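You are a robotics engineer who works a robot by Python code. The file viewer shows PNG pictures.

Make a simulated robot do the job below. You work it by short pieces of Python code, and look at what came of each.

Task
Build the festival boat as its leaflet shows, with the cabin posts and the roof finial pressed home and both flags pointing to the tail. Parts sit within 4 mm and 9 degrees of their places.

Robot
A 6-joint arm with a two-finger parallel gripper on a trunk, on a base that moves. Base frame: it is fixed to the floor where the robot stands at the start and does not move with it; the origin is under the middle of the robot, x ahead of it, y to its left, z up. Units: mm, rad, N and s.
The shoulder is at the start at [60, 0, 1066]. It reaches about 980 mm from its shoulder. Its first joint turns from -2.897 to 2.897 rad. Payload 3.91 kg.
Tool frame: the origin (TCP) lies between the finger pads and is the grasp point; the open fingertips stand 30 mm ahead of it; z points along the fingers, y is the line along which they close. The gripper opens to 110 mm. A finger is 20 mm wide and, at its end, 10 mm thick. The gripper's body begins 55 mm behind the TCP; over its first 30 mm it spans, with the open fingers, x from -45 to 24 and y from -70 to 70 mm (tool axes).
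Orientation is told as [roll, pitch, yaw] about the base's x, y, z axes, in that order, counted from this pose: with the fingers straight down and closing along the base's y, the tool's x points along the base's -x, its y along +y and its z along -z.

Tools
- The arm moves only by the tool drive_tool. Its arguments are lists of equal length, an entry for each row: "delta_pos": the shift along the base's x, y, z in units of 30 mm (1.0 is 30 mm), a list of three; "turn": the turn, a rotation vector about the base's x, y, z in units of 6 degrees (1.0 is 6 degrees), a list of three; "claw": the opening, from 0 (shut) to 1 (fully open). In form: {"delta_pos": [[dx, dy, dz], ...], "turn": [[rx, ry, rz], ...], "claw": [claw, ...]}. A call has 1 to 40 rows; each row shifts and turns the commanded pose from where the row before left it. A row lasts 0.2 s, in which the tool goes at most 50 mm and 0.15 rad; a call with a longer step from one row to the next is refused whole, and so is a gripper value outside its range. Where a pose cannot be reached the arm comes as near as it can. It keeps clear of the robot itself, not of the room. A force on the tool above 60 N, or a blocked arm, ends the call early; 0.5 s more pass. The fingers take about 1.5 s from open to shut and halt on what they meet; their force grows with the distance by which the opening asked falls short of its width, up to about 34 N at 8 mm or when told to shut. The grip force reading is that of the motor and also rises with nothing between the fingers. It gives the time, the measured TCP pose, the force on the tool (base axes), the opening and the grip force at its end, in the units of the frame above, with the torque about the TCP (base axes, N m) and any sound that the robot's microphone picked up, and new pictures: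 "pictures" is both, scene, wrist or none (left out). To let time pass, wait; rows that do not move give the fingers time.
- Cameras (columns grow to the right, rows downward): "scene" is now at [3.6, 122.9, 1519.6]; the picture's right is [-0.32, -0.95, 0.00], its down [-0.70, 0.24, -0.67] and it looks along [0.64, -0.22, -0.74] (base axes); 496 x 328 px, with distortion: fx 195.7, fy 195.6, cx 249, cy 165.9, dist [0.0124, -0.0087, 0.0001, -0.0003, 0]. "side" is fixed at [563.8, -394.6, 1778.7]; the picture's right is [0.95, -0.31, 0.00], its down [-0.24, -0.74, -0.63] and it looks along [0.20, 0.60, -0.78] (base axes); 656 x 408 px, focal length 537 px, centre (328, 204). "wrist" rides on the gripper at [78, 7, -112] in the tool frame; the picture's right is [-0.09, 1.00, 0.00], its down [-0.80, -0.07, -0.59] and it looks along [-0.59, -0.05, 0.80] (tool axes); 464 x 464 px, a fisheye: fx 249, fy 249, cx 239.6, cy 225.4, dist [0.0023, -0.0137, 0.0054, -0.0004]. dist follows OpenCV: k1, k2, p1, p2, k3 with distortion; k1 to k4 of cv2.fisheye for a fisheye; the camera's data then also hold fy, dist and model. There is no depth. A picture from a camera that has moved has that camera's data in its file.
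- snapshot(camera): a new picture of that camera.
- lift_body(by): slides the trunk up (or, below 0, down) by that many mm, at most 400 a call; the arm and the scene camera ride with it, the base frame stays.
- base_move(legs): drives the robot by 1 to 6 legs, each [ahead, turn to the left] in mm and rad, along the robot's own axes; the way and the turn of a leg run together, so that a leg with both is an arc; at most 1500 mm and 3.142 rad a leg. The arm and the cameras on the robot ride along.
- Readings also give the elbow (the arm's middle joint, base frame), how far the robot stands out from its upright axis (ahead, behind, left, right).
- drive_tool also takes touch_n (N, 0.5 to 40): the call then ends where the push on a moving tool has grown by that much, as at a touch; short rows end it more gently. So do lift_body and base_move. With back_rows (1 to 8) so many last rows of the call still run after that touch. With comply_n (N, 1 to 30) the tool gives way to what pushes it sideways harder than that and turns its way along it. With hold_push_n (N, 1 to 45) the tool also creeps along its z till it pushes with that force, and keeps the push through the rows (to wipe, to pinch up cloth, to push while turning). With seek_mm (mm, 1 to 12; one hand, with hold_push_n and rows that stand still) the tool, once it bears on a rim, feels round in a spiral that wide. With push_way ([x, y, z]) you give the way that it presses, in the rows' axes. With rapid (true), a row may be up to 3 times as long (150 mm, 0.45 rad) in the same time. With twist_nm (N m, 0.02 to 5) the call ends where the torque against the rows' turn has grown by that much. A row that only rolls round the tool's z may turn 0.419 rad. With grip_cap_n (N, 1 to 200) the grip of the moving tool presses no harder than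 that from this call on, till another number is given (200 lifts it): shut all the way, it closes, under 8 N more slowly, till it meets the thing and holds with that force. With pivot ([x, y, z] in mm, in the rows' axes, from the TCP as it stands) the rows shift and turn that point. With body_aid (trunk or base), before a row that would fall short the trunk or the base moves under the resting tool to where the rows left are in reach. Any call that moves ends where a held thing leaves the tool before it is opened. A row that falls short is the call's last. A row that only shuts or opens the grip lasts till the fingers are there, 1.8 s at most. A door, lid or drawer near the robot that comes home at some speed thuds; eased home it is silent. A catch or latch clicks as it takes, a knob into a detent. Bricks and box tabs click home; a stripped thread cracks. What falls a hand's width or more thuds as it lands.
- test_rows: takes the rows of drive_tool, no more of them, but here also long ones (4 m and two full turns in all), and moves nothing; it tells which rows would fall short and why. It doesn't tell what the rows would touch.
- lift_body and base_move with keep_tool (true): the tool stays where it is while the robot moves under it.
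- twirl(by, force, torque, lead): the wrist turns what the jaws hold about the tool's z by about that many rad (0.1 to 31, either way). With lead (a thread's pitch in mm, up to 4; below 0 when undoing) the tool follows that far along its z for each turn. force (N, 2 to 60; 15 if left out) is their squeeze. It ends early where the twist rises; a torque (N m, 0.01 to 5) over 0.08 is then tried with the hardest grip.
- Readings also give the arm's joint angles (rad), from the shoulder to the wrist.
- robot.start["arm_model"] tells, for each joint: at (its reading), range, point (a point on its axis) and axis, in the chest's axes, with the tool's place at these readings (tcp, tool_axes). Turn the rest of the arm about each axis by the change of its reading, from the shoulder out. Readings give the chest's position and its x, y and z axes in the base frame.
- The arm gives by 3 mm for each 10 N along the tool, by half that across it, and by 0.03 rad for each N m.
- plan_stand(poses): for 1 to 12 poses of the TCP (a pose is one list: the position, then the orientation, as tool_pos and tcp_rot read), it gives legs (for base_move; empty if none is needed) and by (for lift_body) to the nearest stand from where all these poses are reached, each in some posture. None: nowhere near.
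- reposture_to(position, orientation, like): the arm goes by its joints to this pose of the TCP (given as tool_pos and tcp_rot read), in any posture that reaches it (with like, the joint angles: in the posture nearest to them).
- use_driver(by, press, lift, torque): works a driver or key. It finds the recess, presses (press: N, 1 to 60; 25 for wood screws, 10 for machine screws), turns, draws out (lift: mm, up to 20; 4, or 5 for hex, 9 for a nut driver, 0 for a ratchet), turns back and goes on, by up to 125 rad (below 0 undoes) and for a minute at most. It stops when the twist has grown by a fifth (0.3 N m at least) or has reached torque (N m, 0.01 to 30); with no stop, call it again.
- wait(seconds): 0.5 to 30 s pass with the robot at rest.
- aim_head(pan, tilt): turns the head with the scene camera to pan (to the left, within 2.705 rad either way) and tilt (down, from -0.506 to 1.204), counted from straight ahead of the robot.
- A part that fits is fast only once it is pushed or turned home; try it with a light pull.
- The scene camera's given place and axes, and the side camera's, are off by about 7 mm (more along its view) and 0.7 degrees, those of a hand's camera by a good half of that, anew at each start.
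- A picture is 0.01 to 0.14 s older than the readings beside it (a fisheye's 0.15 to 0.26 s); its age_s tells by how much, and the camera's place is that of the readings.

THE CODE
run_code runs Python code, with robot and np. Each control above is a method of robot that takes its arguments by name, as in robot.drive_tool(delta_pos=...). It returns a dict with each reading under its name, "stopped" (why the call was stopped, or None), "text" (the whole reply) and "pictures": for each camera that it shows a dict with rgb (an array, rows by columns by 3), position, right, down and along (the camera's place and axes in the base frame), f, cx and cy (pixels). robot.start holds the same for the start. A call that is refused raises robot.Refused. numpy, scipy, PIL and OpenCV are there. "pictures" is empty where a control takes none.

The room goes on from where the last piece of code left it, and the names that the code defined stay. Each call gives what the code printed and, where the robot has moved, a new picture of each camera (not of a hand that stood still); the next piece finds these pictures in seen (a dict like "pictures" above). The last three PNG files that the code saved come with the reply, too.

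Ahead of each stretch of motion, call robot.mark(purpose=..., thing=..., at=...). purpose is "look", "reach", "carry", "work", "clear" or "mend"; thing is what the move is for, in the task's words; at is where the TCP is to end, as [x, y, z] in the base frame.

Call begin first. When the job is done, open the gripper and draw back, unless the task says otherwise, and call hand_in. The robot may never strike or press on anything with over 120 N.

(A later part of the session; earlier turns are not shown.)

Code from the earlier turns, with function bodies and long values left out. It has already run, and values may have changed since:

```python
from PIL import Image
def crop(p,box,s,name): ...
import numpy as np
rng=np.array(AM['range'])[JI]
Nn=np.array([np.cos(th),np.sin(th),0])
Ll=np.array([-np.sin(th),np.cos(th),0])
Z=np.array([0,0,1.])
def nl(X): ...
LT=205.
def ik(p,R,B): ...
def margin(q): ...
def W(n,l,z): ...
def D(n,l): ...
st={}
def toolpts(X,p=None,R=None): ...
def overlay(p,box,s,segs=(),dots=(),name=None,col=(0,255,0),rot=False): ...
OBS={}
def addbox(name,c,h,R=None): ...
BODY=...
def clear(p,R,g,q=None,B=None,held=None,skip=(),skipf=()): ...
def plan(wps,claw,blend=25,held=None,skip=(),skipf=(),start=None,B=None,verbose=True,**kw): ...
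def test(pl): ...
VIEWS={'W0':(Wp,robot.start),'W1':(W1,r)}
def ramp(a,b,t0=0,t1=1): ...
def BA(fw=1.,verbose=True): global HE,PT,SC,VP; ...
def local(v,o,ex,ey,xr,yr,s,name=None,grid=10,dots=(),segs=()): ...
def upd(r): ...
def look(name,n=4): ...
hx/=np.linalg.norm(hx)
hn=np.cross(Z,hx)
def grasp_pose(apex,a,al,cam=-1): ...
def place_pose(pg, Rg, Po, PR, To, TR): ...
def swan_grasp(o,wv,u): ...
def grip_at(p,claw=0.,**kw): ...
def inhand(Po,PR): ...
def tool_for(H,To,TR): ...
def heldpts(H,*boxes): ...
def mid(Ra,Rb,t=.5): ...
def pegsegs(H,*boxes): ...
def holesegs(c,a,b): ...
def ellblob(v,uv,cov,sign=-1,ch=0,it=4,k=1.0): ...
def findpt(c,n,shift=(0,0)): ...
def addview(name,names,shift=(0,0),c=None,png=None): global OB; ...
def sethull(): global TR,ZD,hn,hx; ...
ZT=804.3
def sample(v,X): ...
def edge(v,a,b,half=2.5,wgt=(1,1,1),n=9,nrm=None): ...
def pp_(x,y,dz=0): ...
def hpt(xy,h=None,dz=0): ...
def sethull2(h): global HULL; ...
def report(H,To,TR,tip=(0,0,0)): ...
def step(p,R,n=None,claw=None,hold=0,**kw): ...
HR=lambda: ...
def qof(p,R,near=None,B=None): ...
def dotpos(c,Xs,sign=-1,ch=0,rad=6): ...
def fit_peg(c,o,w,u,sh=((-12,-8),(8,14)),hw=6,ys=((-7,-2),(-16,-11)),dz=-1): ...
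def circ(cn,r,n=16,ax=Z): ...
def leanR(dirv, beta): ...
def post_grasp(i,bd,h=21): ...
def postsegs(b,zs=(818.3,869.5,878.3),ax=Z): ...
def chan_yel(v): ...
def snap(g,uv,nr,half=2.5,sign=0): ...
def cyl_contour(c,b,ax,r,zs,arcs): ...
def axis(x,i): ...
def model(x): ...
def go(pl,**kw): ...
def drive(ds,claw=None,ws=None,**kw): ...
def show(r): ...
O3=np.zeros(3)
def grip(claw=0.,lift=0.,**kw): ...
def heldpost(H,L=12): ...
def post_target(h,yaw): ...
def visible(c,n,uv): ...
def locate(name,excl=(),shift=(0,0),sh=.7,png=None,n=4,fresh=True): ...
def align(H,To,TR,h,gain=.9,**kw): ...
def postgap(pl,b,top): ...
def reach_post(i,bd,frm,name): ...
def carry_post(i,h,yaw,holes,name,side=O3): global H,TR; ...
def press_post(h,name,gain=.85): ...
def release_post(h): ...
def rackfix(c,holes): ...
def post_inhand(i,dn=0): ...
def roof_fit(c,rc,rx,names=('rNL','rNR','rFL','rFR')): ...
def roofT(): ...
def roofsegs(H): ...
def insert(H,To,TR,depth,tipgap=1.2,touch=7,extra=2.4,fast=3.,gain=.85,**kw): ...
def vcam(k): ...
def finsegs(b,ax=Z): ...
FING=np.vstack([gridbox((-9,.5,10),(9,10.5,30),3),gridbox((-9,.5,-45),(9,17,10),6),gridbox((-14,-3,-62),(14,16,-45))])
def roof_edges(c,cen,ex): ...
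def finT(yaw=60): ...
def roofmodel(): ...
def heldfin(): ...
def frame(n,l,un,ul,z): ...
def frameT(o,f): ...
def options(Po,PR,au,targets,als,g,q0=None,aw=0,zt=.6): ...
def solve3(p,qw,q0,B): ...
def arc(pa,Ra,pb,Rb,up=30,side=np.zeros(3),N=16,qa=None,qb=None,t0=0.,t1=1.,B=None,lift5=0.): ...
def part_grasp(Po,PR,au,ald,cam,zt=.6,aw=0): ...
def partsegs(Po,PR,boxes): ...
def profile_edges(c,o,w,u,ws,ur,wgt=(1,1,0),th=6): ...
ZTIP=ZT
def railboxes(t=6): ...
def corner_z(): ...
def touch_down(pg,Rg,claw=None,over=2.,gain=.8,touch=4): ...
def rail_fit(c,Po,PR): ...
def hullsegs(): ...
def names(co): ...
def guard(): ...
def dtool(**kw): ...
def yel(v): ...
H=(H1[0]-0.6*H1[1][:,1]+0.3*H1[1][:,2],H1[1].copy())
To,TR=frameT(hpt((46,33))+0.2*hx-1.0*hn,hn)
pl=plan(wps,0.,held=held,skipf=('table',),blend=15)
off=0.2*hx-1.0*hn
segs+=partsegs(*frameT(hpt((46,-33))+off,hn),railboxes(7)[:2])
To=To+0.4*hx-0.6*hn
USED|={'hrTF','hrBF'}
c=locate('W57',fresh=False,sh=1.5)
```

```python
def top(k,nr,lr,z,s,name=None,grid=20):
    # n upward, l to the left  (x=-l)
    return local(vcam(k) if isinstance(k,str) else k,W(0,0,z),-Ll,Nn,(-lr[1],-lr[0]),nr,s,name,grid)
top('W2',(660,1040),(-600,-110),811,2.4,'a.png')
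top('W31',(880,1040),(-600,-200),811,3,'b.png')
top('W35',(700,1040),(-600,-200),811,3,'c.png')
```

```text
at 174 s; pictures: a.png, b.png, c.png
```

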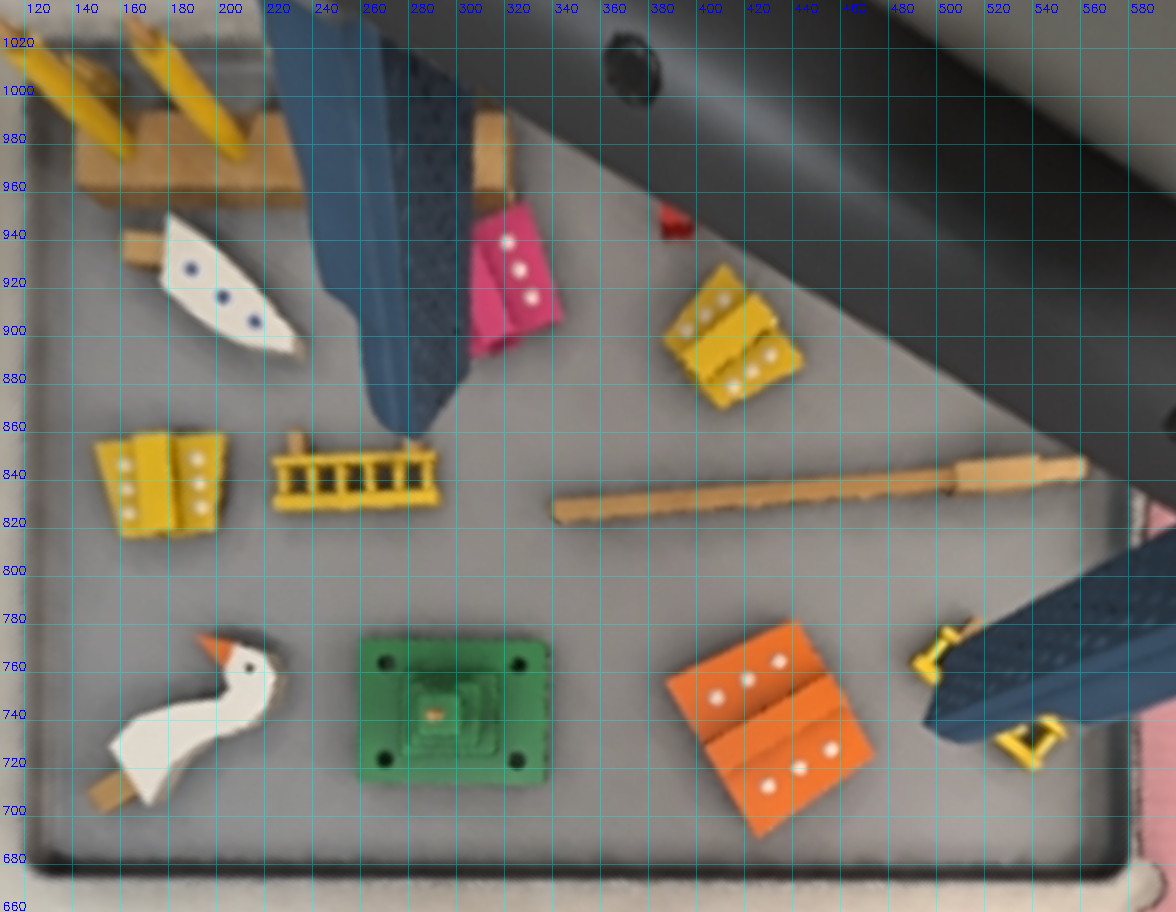

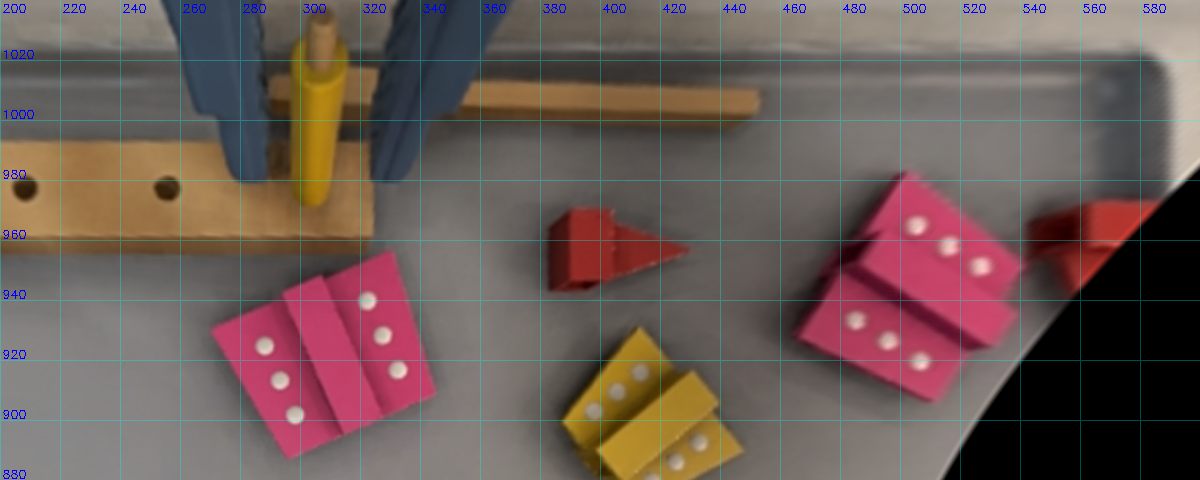

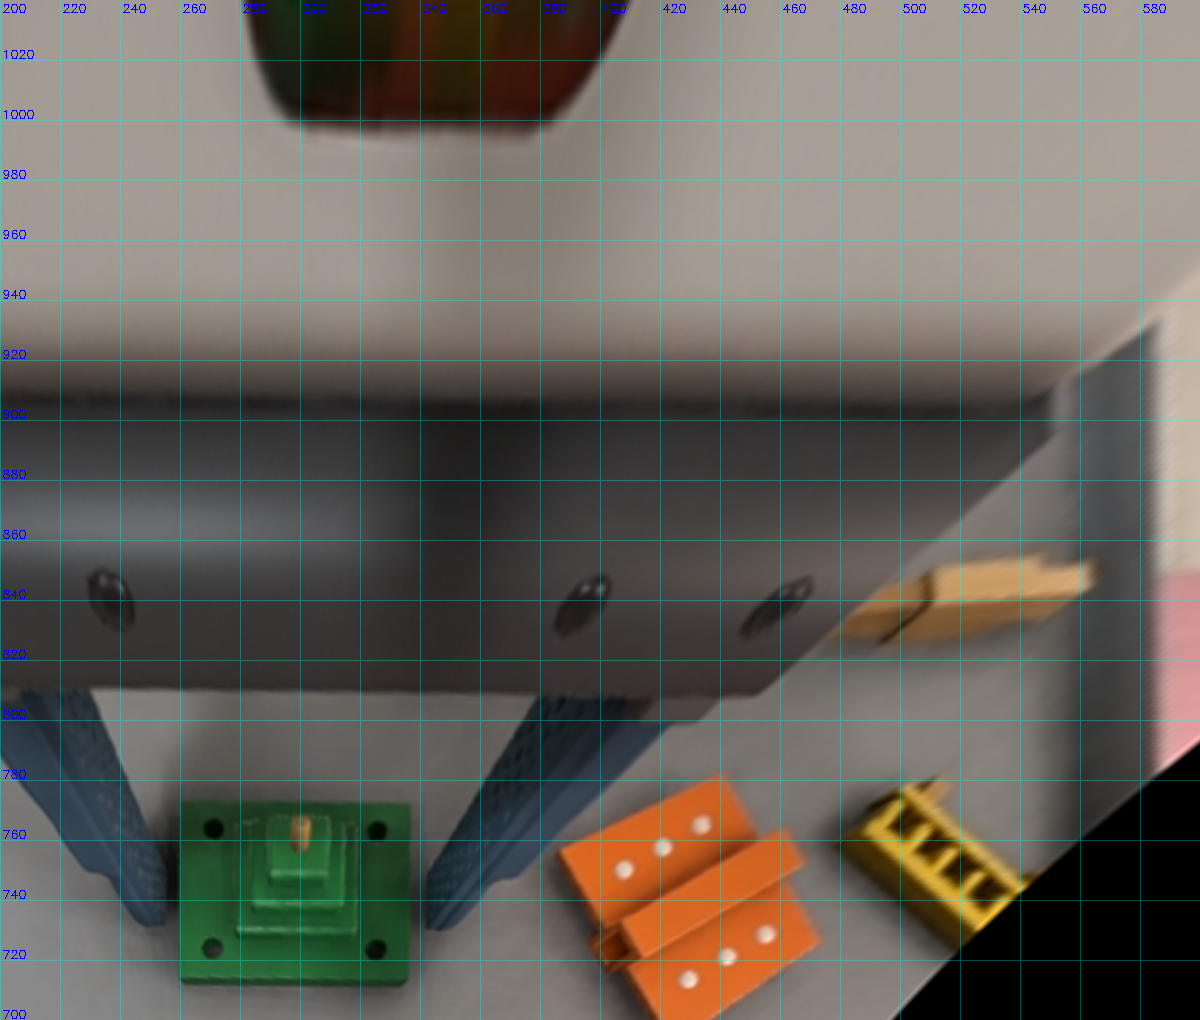

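```python
print(rng,LT); print({k:(nl(v[0])[0].round(1).tolist(),v[1].round(1).tolist()) for k,v in OBS.items()})
print('BODY'); 
for z in np.unique(BODY[:,2].round(0)): 
    b=BODY[np.abs(BODY[:,2]-z)<.6]; print(z,b[:,0].min(),b[:,0].max(),b[:,1].min(),b[:,1].max())
print('FING',FING.min(0),FING.max(0))
ims=[top(k,(975,1060),(-470,-270),812.5,5,grid=10) for k in('W31','W28','W25')]
Image.fromarray(np.vstack(ims)).save('a.png')
```

```text
[[-2.86  2.86]
 [-1.47  2.06]
 [ 0.03  2.57]
 [-2.86  2.86]
 [-2.01  2.01]
 [-3.    3.  ]] 205.0
{'table': ([735.0, -600.0, 784.0], [300.0, 1200.0, 20.0]), 'wall': ([1145.0, -400.0, 1200.0], [100.0, 1500.0, 800.0]), 'shelf': ([950.0, -400.0, 1467.0], [150.0, 1200.0, 50.0]), 'leaflet': ([789.7, 134.4, 938.8], [8.0, 213.0, 162.1]), 'hull': ([549.0, -432.2, 826.6], [50.0, 177.0, 23.0]), 'rack': ([973.4, -235.3, 811.5], [15.2, 87.7, 7.4]), 'swan': ([539.2, -597.5, 887.6], [5.0, 26.0, 38.0]), 'tail': ([560.1, -266.0, 878.6], [5.0, 27.0, 29.0]), 'leafback': ([860.0, 145.0, 900.0], [50.0, 213.0, 100.0]), 'rimF': ([1021.0, -348.0, 809.0], [2.0, 226.0, 7.0]), 'rimN': ([674.0, -348.0, 809.0], [2.0, 226.0, 7.0]), 'rimL': ([847.0, -123.5, 809.0], [175.0, 2.2, 7.0]), 'rimR': ([847.0, -572.0, 809.0], [175.0, 2.2, 7.0]), 'cabin': ([555.4, -347.4, 880.6], [30.0, 39.0, 31.0]), 'rooftop': ([555.4, -347.4, 922.6], [17.0, 20.0, 15.0]), 'finial': ([555.8, -346.4, 941.6], [9.0, 9.0, 13.0]), 'rail1': ([514.6, -475.8, 860.6], [34.0, 3.5, 11.0]), 'rail2': ([580.5, -480.0, 860.6], [34.0, 3.5, 11.0])}
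BODY
-136.0 60.0 100.0 -13.0 27.0
-130.0 30.0 70.0 -5.0 15.0
-128.0 60.0 100.0 -13.0 27.0
-124.0 30.0 70.0 -5.0 15.0
-120.0 60.0 100.0 -13.0 27.0
-118.0 30.0 70.0 -5.0 15.0
-112.0 30.0 100.0 -13.0 27.0
-104.0 60.0 100.0 -13.0 27.0
-100.0 -45.0 24.0 -62.0 62.0
-92.0 -45.0 24.0 -62.0 62.0
-85.0 -45.0 24.0 -62.0 62.0
-78.0 -45.0 24.0 -62.0 62.0
-70.0 -45.0 24.0 -62.0 62.0
-62.0 -45.0 24.0 -62.0 62.0
-55.0 -45.0 24.0 -62.0 62.0
FING [-14.  -3. -62.] [14. 17. 30.]
at 174 s; pictures: a.png
```

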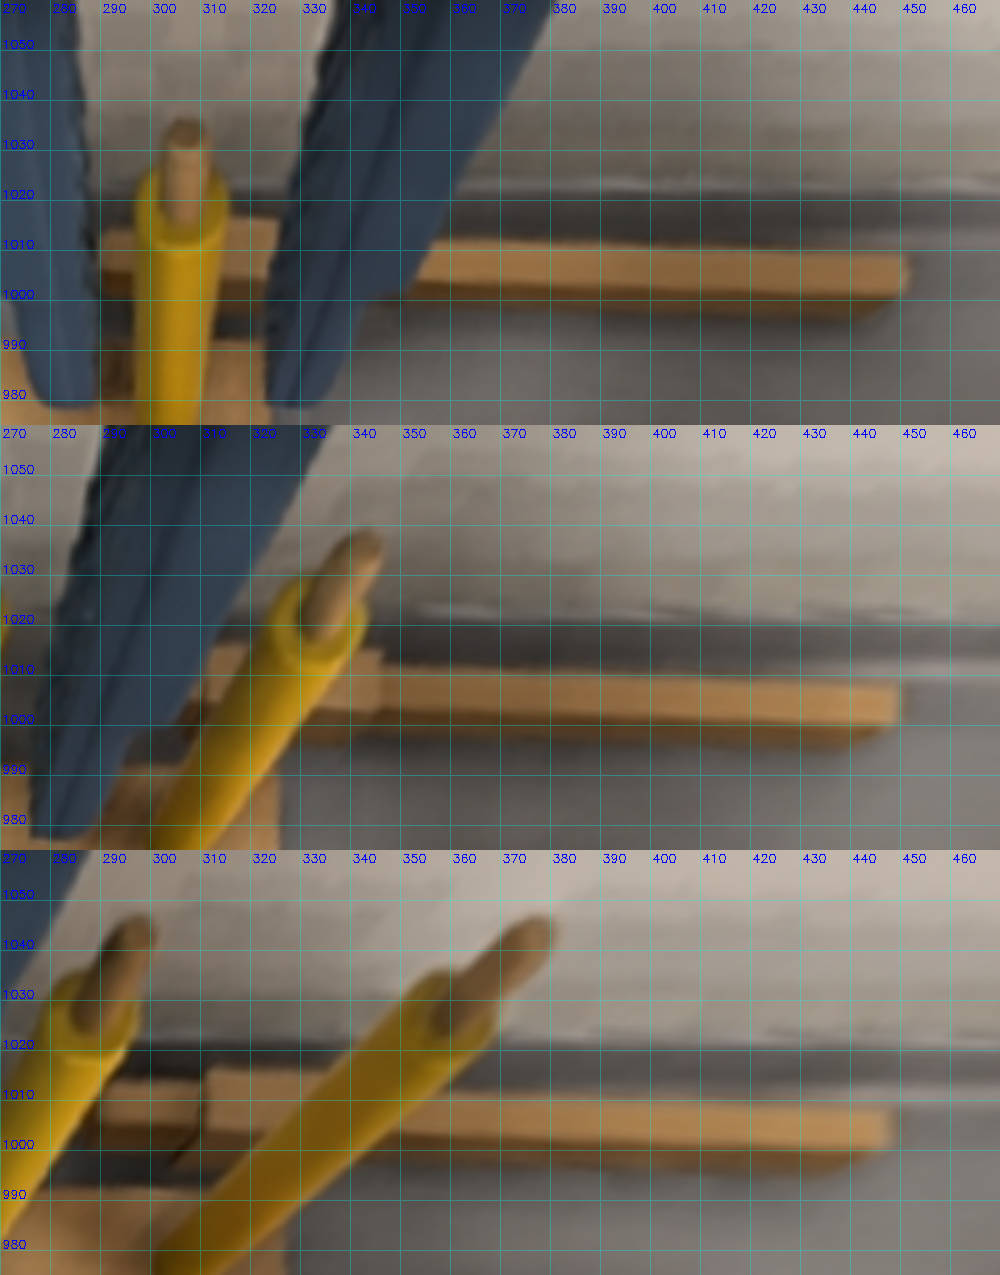

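```python
SL={'or':(739,-432,.5,-.87),'p1':(919,-309,-.91,-.42),'p2':(941,-500,-.53,-.85),'y1':(838,-179,-1,0),'y2':(900,-415,-.55,.83)}
def sview(k,nm,z,s=6,R_=45):
    n_,l_,un,ul=SL[nm]; o,Rr=frame(n_,l_,un,ul,z)
    return local(vcam(k) if isinstance(k,str) else k,o,Rr[:,0],Rr[:,1],(-R_,R_),(-38,38),s)
rows=[]
for k,nm in(('W55','or'),('W31','p1'),('W7','y1')):
    rows.append(np.hstack([sview(k,nm,812.8),sview(k,nm,818.3)]))
Image.fromarray(np.vstack(rows)).save('a.png')
```

```text
at 174 s; pictures: a.png
```

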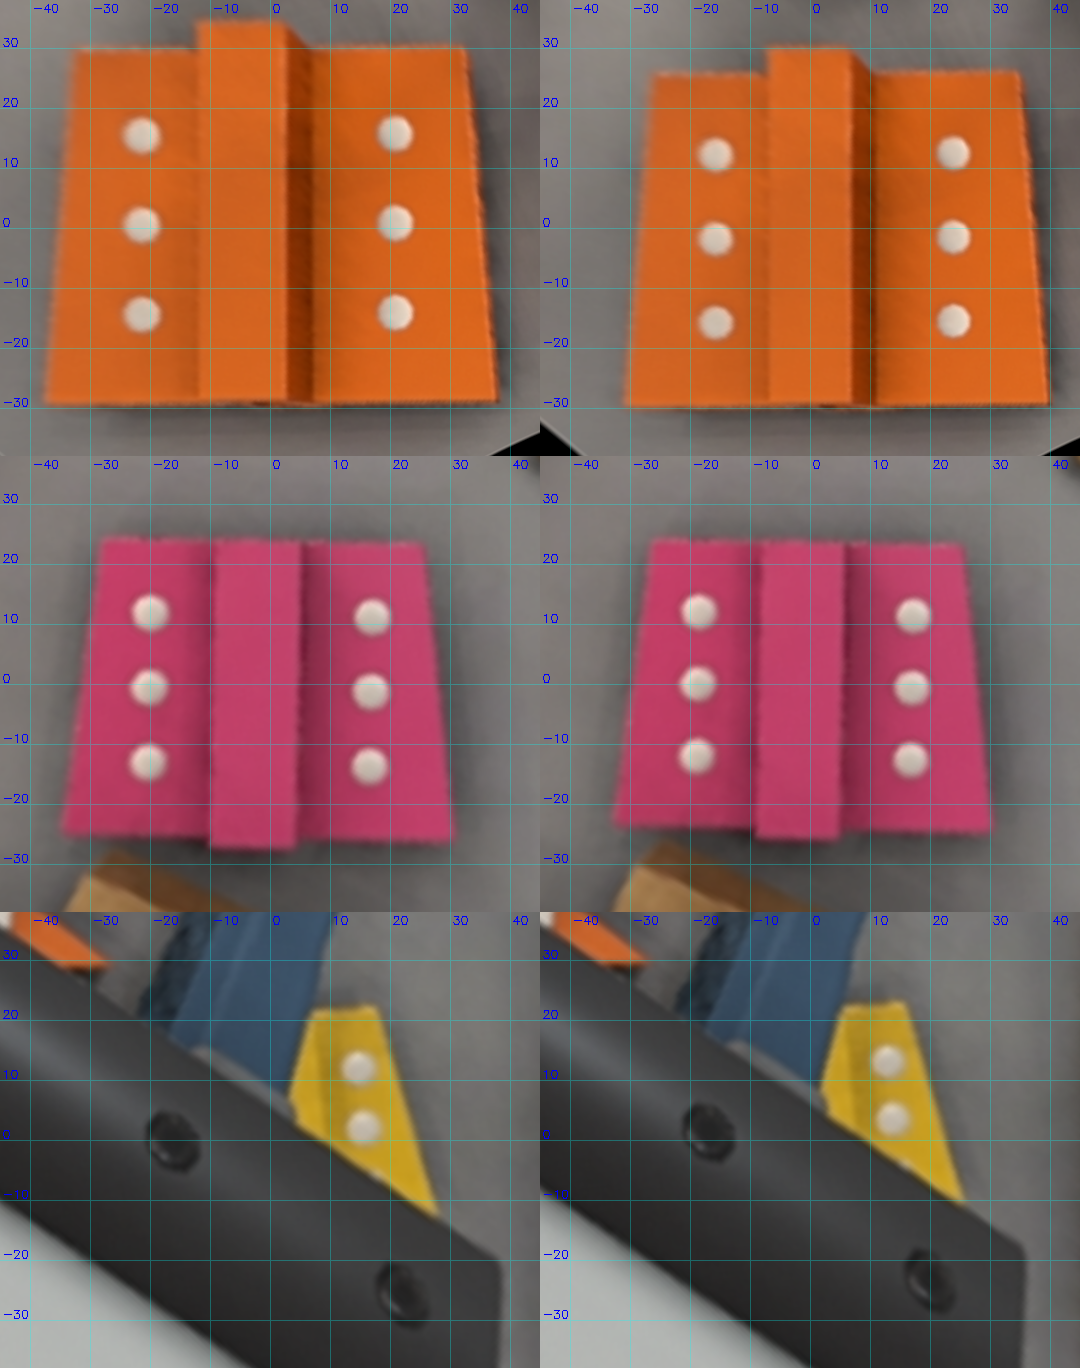

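```python
SH={'or':60,'p1':50,'p2':50,'y1':40,'y2':40}
def sailframe(nm):
    n_,l_,un,ul=SL[nm]; o,Rr=frame(n_,l_,un,ul,ZT+7); return o-SH[nm]/2*Rr[:,1],Rr
B0=st['B']
def best(p,R,B):
    s=[q for q in ik(p,R,B)]
    if not s: return None
    return s
def qs_(p,R,B):
    s=ik(p,R,B)
    if not s: return 'none'
    q=s[0]; return '%s m%.2f'%(np.round(q,2).tolist(),margin(q))
for cz_ in(1066,1125,1183):
    B=(B0[0],B0[1],B0[2],cz_)
    print('chest',cz_)
    for ald in(25,30,35,40,45):
        Po,PR=sailframe('or'); pg,Rg=part_grasp(Po,PR,20,ald,1,zt=8.7)
        out=[]
        for hole,h in(('hm1',208),('hm1',35),('hm2',148),('hm2',35)):
            pq,Rq=place_pose(pg,Rg,Po,PR,*frameT(PT[hole]+h*Z,hn)); s=ik(pq,Rq,B); out.append('%.2f'%s[0][4] if s else '-')
        pk=[]
        for nm in SL:
            Po,PR=sailframe(nm); pg,Rg=part_grasp(Po,PR,20,ald,1,zt=8.7); s=ik(pg,Rg,B)
            pk.append(nm+' '+(('(%.1f %.2f %.1f) m%.2f'%(*s[0][3:],margin(s[0]))) if s else 'none'))
        print(' ',ald,'q5',out,' | '.join(pk))
```

```text
chest 1066
  25 q5 ['1.98', '1.66', '1.87', '1.68'] or (0.4 0.97 -2.6) m0.41 | p1 (0.5 0.37 -0.8) m1.09 | p2 (0.5 0.91 -1.6) m0.95 | y1 (-0.7 0.25 1.0) m0.85 | y2 (-0.7 0.64 1.6) m1.12
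  30 q5 ['1.92', '1.59', '1.80', '1.60'] or (0.4 1.07 -2.6) m0.38 | p1 (0.8 0.28 -1.1) m1.02 | p2 (0.7 0.91 -1.7) m0.95 | y1 (-1.2 0.19 1.5) m0.79 | y2 (-0.8 0.63 1.7) m1.09
  35 q5 ['1.86', '1.51', '1.73', '1.52'] or (0.5 1.16 -2.7) m0.35 | p1 (1.3 0.24 -1.6) m0.96 | p2 (0.8 0.92 -1.8) m0.94 | y1 (-1.9 0.23 2.2) m0.74 | y2 (-1.0 0.65 1.9) m1.06
  40 q5 ['1.79', '1.43', '1.66', '1.44'] or (0.5 1.25 -2.7) m0.33 | p1 (1.8 0.27 -2.2) m0.84 | p2 (0.9 0.95 -1.9) m0.93 | y1 (-2.2 0.32 2.6) m0.43 | y2 (-1.2 0.68 2.1) m0.93
  45 q5 ['1.73', '1.34', '1.59', '1.36'] or (0.5 1.34 -2.7) m0.31 | p1 (2.2 0.36 -2.5) m0.50 | p2 (1.0 0.98 -2.0) m0.92 | y1 (-2.4 0.44 2.8) m0.23 | y2 (-1.3 0.73 2.2) m0.79
chest 1125
  25 q5 ['1.86', '1.58', '1.76', '1.60'] or (0.4 0.89 -2.6) m0.37 | p1 (0.6 0.30 -0.9) m1.03 | p2 (0.6 0.86 -1.7) m0.85 | y1 (-0.9 0.19 1.3) m0.88 | y2 (-0.7 0.58 1.6) m1.01
  30 q5 ['1.80', '1.50', '1.69', '1.52'] or (0.4 0.99 -2.7) m0.34 | p1 (1.0 0.23 -1.4) m1.04 | p2 (0.7 0.86 -1.8) m0.85 | y1 (-1.7 0.18 2.0) m0.82 | y2 (-0.9 0.58 1.8) m1.01
  35 q5 ['1.73', '1.41', '1.62', '1.43'] or (0.5 1.09 -2.7) m0.31 | p1 (1.6 0.23 -2.0) m0.99 | p2 (0.8 0.88 -1.9) m0.84 | y1 (-2.2 0.27 2.5) m0.47 | y2 (-1.1 0.61 2.0) m0.98
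  40 q5 ['1.66', '1.32', '1.54', '1.34'] or (0.5 1.19 -2.7) m0.29 | p1 (2.1 0.30 -2.4) m0.57 | p2 (0.9 0.91 -2.0) m0.83 | y1 (-2.4 0.38 2.8) m0.24 | y2 (-1.3 0.66 2.2) m0.82
  45 q5 ['1.59', '1.24', '1.47', '1.25'] or (0.5 1.28 -2.7) m0.28 | p1 (2.3 0.41 -2.7) m0.33 | p2 (1.0 0.95 -2.1) m0.81 | y1 (-2.5 0.51 2.9) m0.11 | y2 (-1.4 0.72 2.3) m0.68
chest 1183
  25 q5 ['1.75', '1.52', '1.67', '1.54'] or (0.4 0.83 -2.7) m0.33 | p1 (0.7 0.25 -1.0) m0.92 | p2 (0.6 0.82 -1.7) m0.74 | y1 (-1.3 0.15 1.7) m0.93 | y2 (-0.8 0.54 1.7) m0.90
  30 q5 ['1.68', '1.43', '1.60', '1.45'] or (0.5 0.93 -2.7) m0.30 | p1 (1.3 0.20 -1.6) m0.93 | p2 (0.7 0.83 -1.8) m0.73 | y1 (-2.1 0.21 2.4) m0.61 | y2 (-1.0 0.55 1.9) m0.90
  35 q5 ['1.61', '1.33', '1.52', '1.36'] or (0.5 1.03 -2.7) m0.28 | p1 (1.9 0.24 -2.2) m0.75 | p2 (0.8 0.85 -1.9) m0.72 | y1 (-2.4 0.32 2.7) m0.28 | y2 (-1.2 0.59 2.1) m0.88
  40 q5 ['1.54', '1.24', '1.43', '1.26'] or (0.5 1.14 -2.7) m0.26 | p1 (2.2 0.34 -2.6) m0.41 | p2 (0.9 0.89 -2.0) m0.71 | y1 (-2.5 0.44 2.9) m0.13 | y2 (-1.3 0.64 2.3) m0.73
  45 q5 ['1.46', '1.14', '1.35', '1.17'] or (0.5 1.24 -2.8) m0.25 | p1 (2.4 0.45 -2.8) m0.23 | p2 (1.0 0.94 -2.1) m0.69 | y1 (-2.6 0.57 3.0) m0.04 | y2 (-1.4 0.71 2.4) m0.60
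at 174 s; pictures: none, as the robot has not moved
```

```python
def mastframe(n_,l_,un,ul,L):
    u=D(un,ul); t=2./L; u=u*np.cos(t)-Z*np.sin(t); w=np.cross(u,Z); w/=np.linalg.norm(w); f=np.cross(w,u)
    return W(n_,l_,ZT+6+35*t),np.c_[w,u,f]
def mastboxes(L): return [((-4,-20,-4),(4,0,4)),((-6,0,-6),(6,35,6)),((-4,35,-4),(4,35+L,4))]
def part_grasp2(Po,PR,au,ald,cam,zt=0,aw=0):
    u=PR[:,1]*[1,1,0]; u=u/np.linalg.norm(u); ap=Po+au*PR[:,1]+aw*PR[:,0]; ap[2]=ZTIP+zt; return grasp_pose(ap,u,np.radians(ald),cam)
Po,PR=mastframe(843.4,-541,-.08,.997,165)
overlay(vcam('W55'),(260,120,464,280),5,partsegs(Po,PR,mastboxes(165)),name='a.png')
for nm in SL:
    o_,R_=sailframe(nm); addbox(nm,o_+SH[nm]/2*R_[:,1],({'o':38,'p':32.5,'y':26}[nm[0]],SH[nm]/2,7),R_)
pg,Rg=part_grasp2(Po,PR,62,25,1)
print(qof(pg,Rg),clear(pg,Rg,28,qof(pg,Rg),st['B'])[:4])
Tm=frameT(PT['hm1'],hn); pq,Rq=place_pose(pg,Rg,Po,PR,*Tm); print(qof(pq,Rq),clear(pq,Rq,28,qof(pq,Rq),st['B'])[:4])
ps,Rs_=st['p'].copy(),st['R'].copy()
pa=ps-12*Rs_[:,2]+26*Z; pb=pg+24*Z
wps=arc(pa,Rs_,pb,Rg,up=40)
pl=plan(wps,ramp(.73,.26,.25,.8),start=(ps,Rs_,st['q'],.73),skipf=('rail2','hull')); test(pl)
```

```text
[ 0.    0.92  1.52 -0.65  0.77  1.96] [(0.7, 'fing', 'table'), (31.0, 'fing', 'y2'), (37.2, 'fing', 'p2'), (39.1, 'fing', 'or')]
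[ 0.12  0.85  1.77 -0.07  1.67 -0.04] [(20.0, 'fing', 'cabin'), (32.6, 'fing', 'rail2'), (37.8, 'fing', 'rail1'), (39.0, 'fing', 'rooftop')]
rows 21 joint margin 0.24 min|q5| 0.80 q end [ 0.    0.88  1.53 -0.63  0.8   1.93] clear [(24.7, ('fing', 'table'), 21), (40.5, ('fing', 'cabin'), 1), (41.1, ('fing', 'p2'), 21), (42.0, ('fing', 'y2'), 21)]
every row is in reach
at 174 s; pictures: scene, wrist, side, a.png
```

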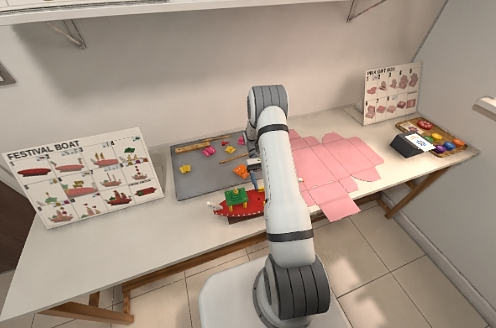

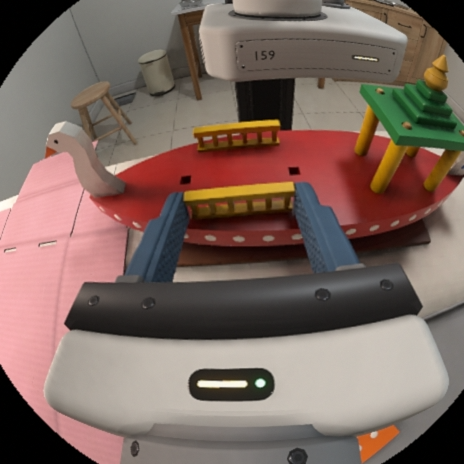

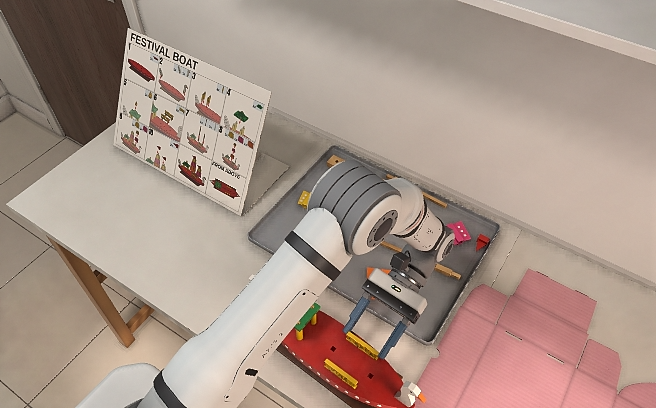

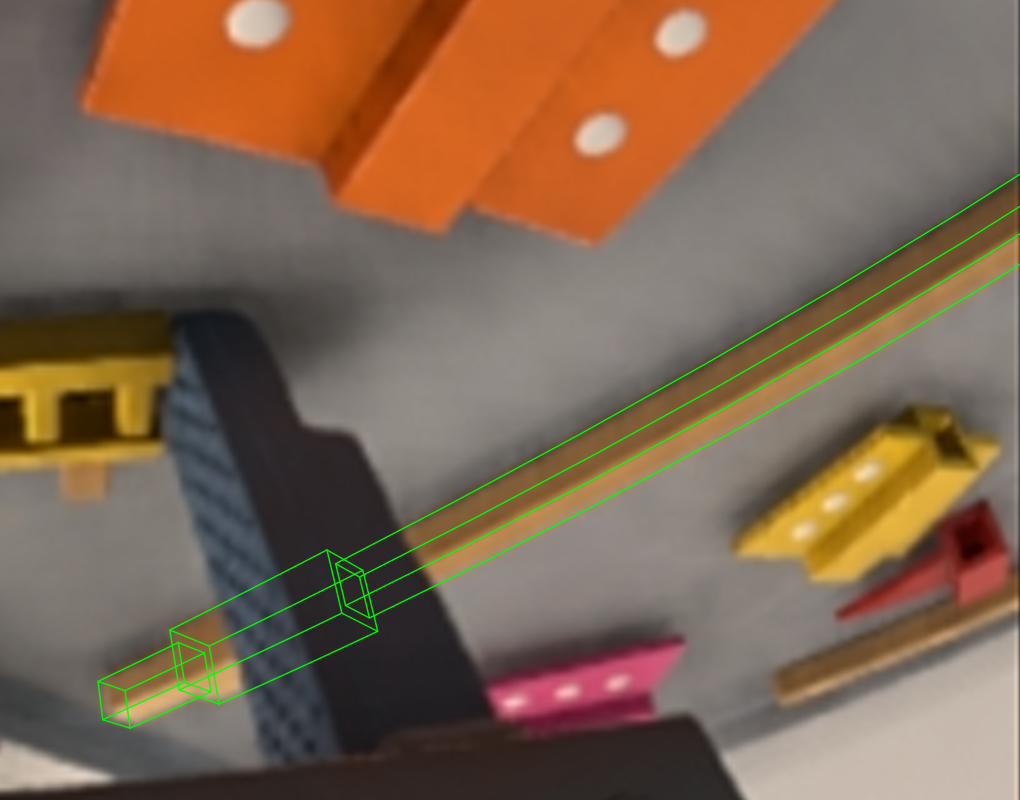

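```python
robot.mark(purpose='clear',thing='railing 2',at=pa.tolist())
r=drive([O3],[0.73])
robot.mark(purpose='reach',thing='long mast',at=pg.tolist())
pl=plan(wps,ramp(.73,.26,.25,.8),skipf=('rail2','hull'))
assert pl['clear'][0][0]>10 and pl['margin']>.1
r=go(pl)
c=look('W58')
overlay(c,(180,0,320,280),4,partsegs(Po,PR,mastboxes(165)),name='a.png')
local(c,Po+4*PR[:,2],PR[:,1],-PR[:,0],(-30,210),(-20,20),5,'b.png')
top(c,(900,1040),(-600,-270),812.5,3.5,'c.png',grid=10)
```

```text
stop:  | t 175.5 nl [ 607.37 -481.96  874.16] F(nlz) [0.64 0.01 0.1 ] M [0.0, -0.01, 0.01] open 80.0 grip 0.1 q [ 0.18  1.    1.58 -0.13  1.72 -0.07]
    mean force: [-0.36, 0.14, 0.36]
rows 21 joint margin 0.24 min|q5| 0.80 q end [ 0.    0.88  1.53 -0.63  0.8   1.93] clear [(24.7, ('fing', 'table'), 21), (40.5, ('fing', 'cabin'), 1), (41.1, ('fing', 'p2'), 21), (42.0, ('fing', 'y2'), 21)]
stop:  | t 180.0 nl [ 838.82 -475.57  857.55] F(nlz) [ 0.04 -0.92 -0.2 ] M [-0.01, -0.04, -0.01] open 28.6 grip 0.1 q [ 0.    0.88  1.52 -0.63  0.81  1.93]
   off target nlz [ 0.67  0.03 -2.16] deg 0.40
at 180 s; pictures: scene, wrist, side, a.png, b.png, c.png
```

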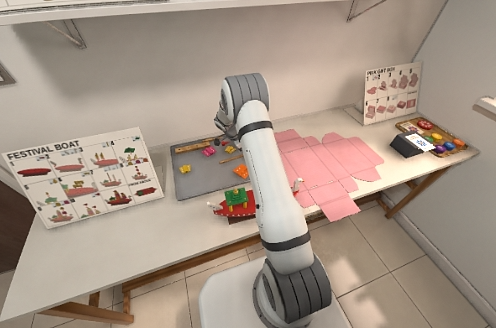

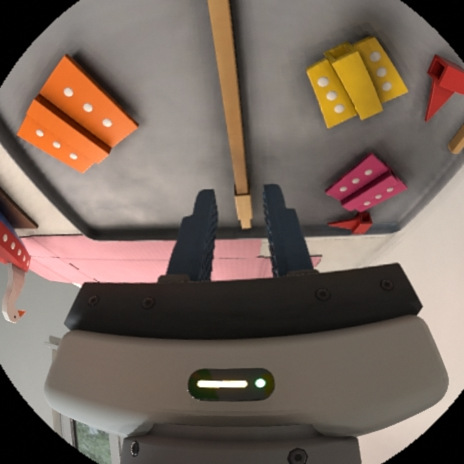

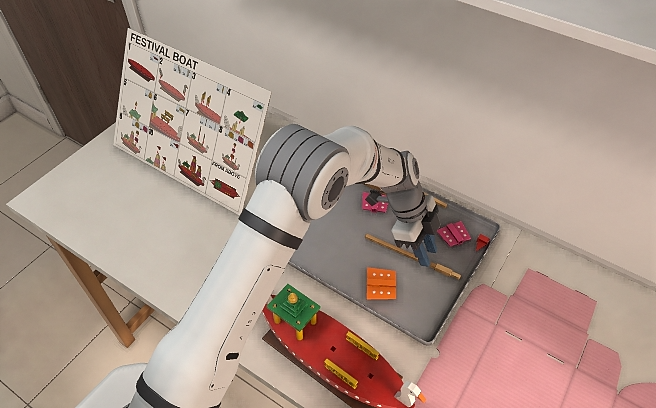

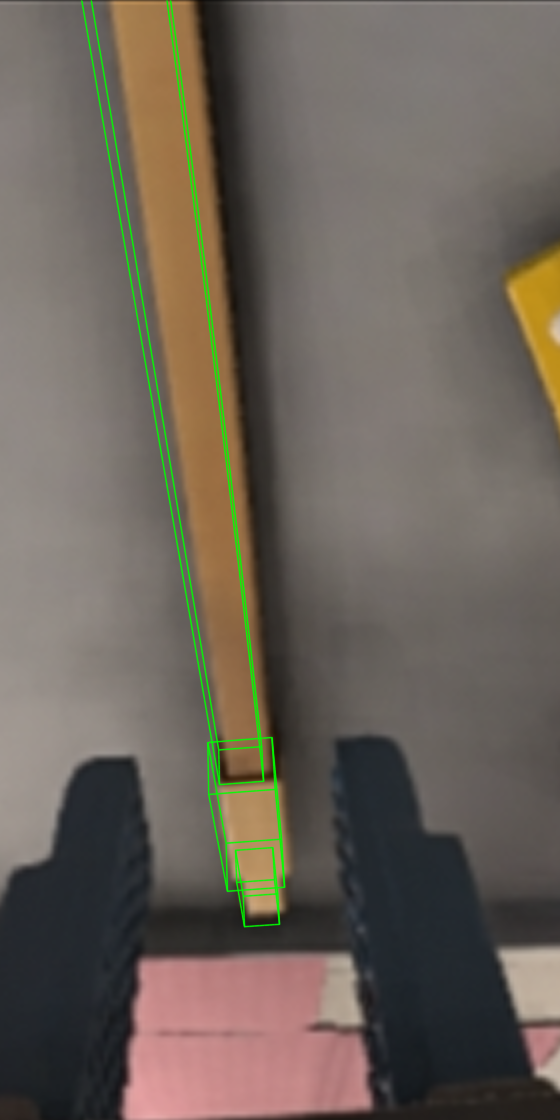

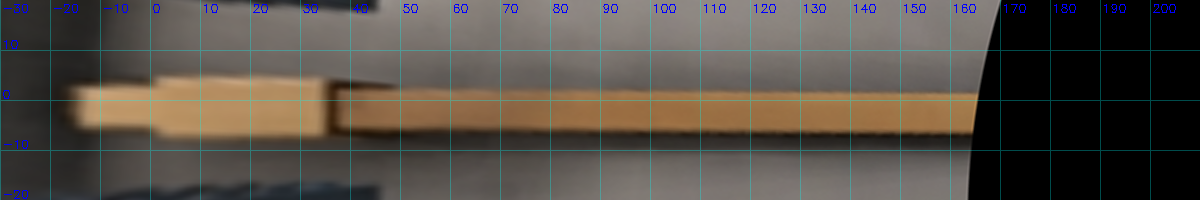

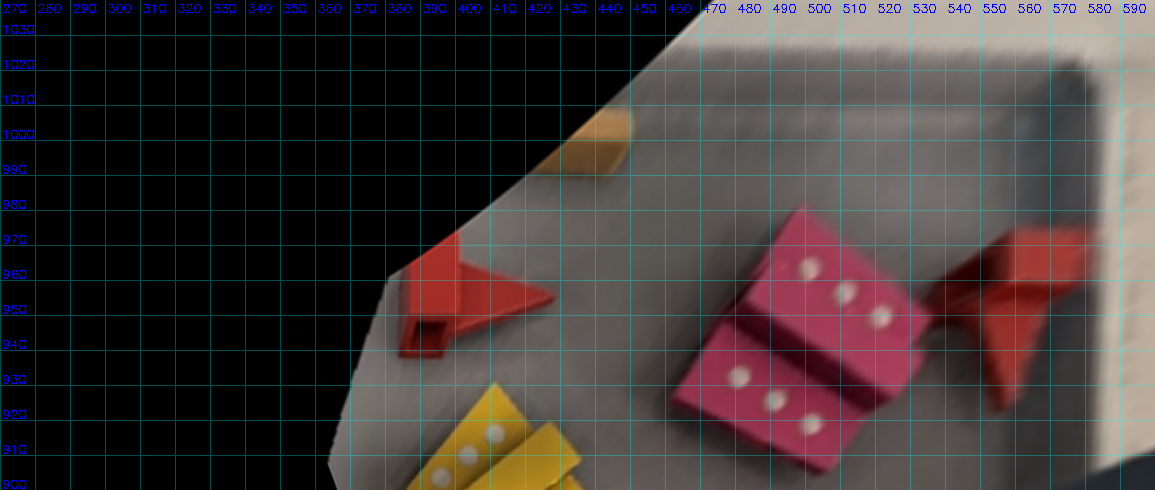

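```python
crop(c,(320,195,385,245),14,'c.png')
o_=nl(Po+2.8*PR[:,1]+1.4*PR[:,0])[0]; u_=nl(PR[:,1]+PR[:,0]*1.2/160)[0]
Po,PR=mastframe(o_[0],o_[1],u_[0],u_[1],165)
pg,Rg=part_grasp2(Po,PR,62,25,1)
r=touch_down(pg,Rg,over=2.4)
c=look('W59')
overlay(c,(180,0,320,280),4,partsegs(Po,PR,mastboxes(165)),name='a.png')
local(c,Po+4*PR[:,2],PR[:,1],-PR[:,0],(-30,170),(-20,20),6,'b.png')
```

```text
stop:  | t 182.6 nl [ 839.52 -473.83  835.81] F(nlz) [-0.23 -0.45  2.8 ] M [-0.07, -0.02, 0.05] open 28.4 grip 0.0 q [-0.01  0.92  1.52 -0.66  0.78  1.98]
   vs plan [-0.29 -1.17  0.1 ] corner z 804.38
at 183 s; pictures: scene, wrist, side, c.png, a.png, b.png
```

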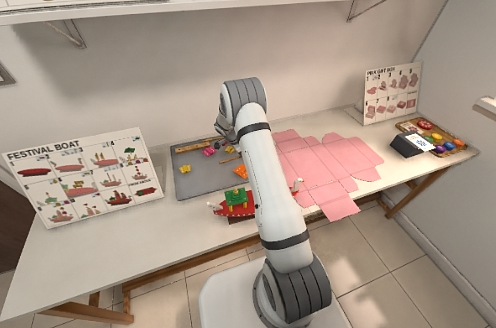

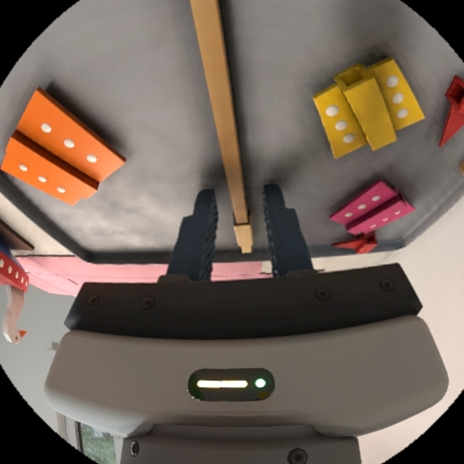

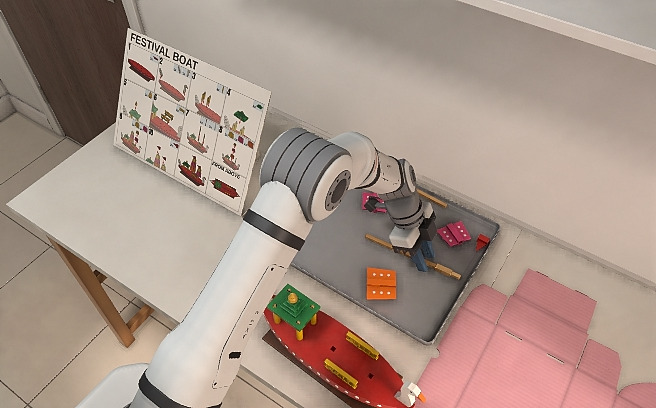

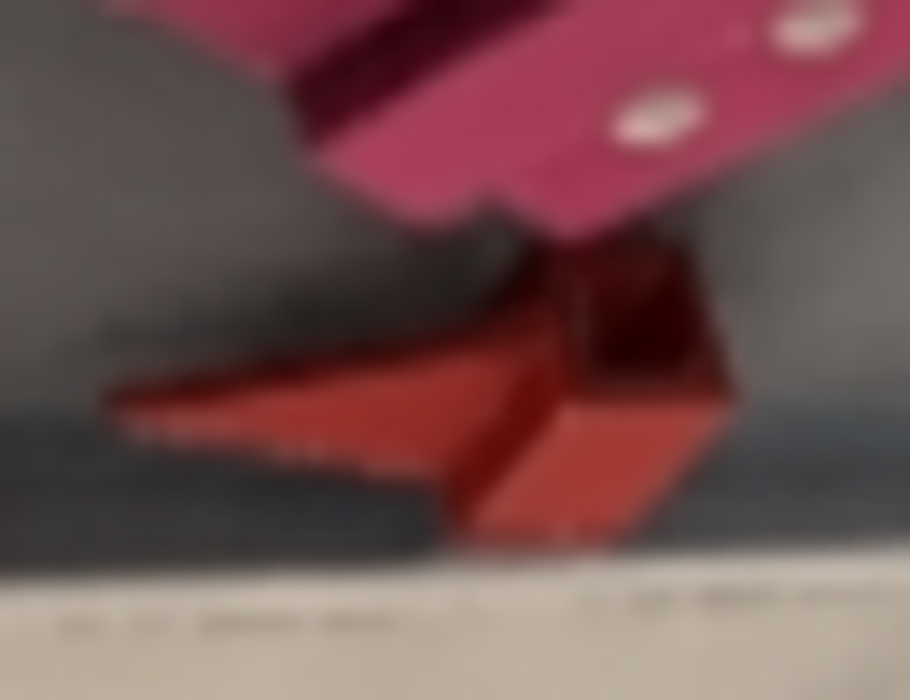

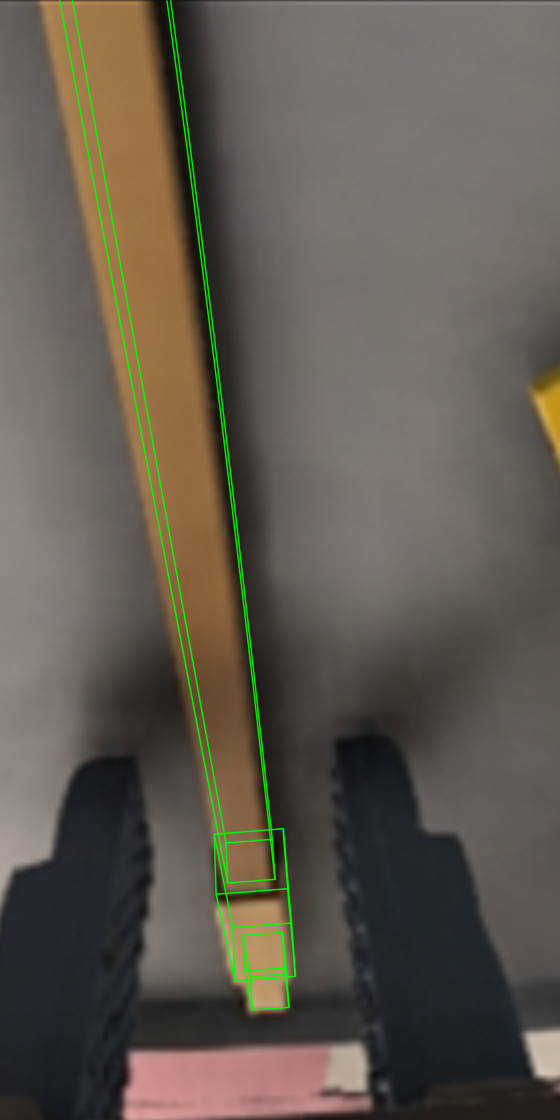

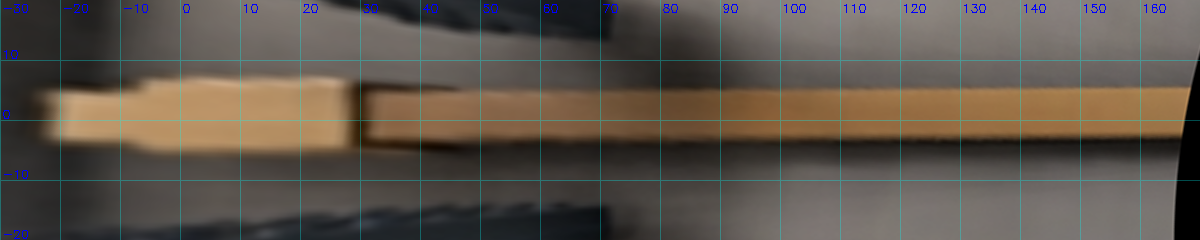

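```python
Po=Po-3.3*PR[:,1]-0.9*PR[:,0]
Hpre=inhand(Po,PR)
r=grip(0.,0.6,pictures='wrist')
c=look('W60')
H=inhand(Po,PR); print(Hpre[0],H[0]); print(H[1])
def squareH(H):
    """part is squeezed flat between the pads: its w is the tool's y"""
    w=np.array([0,np.sign(H[1][1,0]),0.]); u=H[1][:,1]*[1,0,1]; u/=np.linalg.norm(u); return H[0]*[1,0,1],np.c_[w,u,np.cross(w,u)]
H=squareH((Hpre[0]-0.3*Hpre[1][:,2],Hpre[1]))
overlay(c,(190,150,300,280),8,pegsegs(H,*mastboxes(165)),name='a.png')
crop(c,(190,150,300,280),8,'b.png')
local(c,toolpts(H[0]+4*H[1][:,2])[0],st['R']@H[1][:,1],-st['R']@H[1][:,0],(-30,170),(-20,20),6,'c.png')
```

```text
stop:  | t 183.6 nl [ 839.15 -473.59  836.3 ] F(nlz) [ 0.95 -1.38  3.7 ] M [0.01, 0.0, -0.02] open 7.0 grip 34.1 q [-0.    0.92  1.51 -0.65  0.78  1.97]
[-50.42  -0.54  51.74] [-50.78  -0.15  51.98]
[[ 0.    0.91 -0.41]
 [ 1.   -0.    0.  ]
 [ 0.   -0.41 -0.91]]
at 184 s; pictures: scene, wrist, side, a.png, b.png, c.png
```

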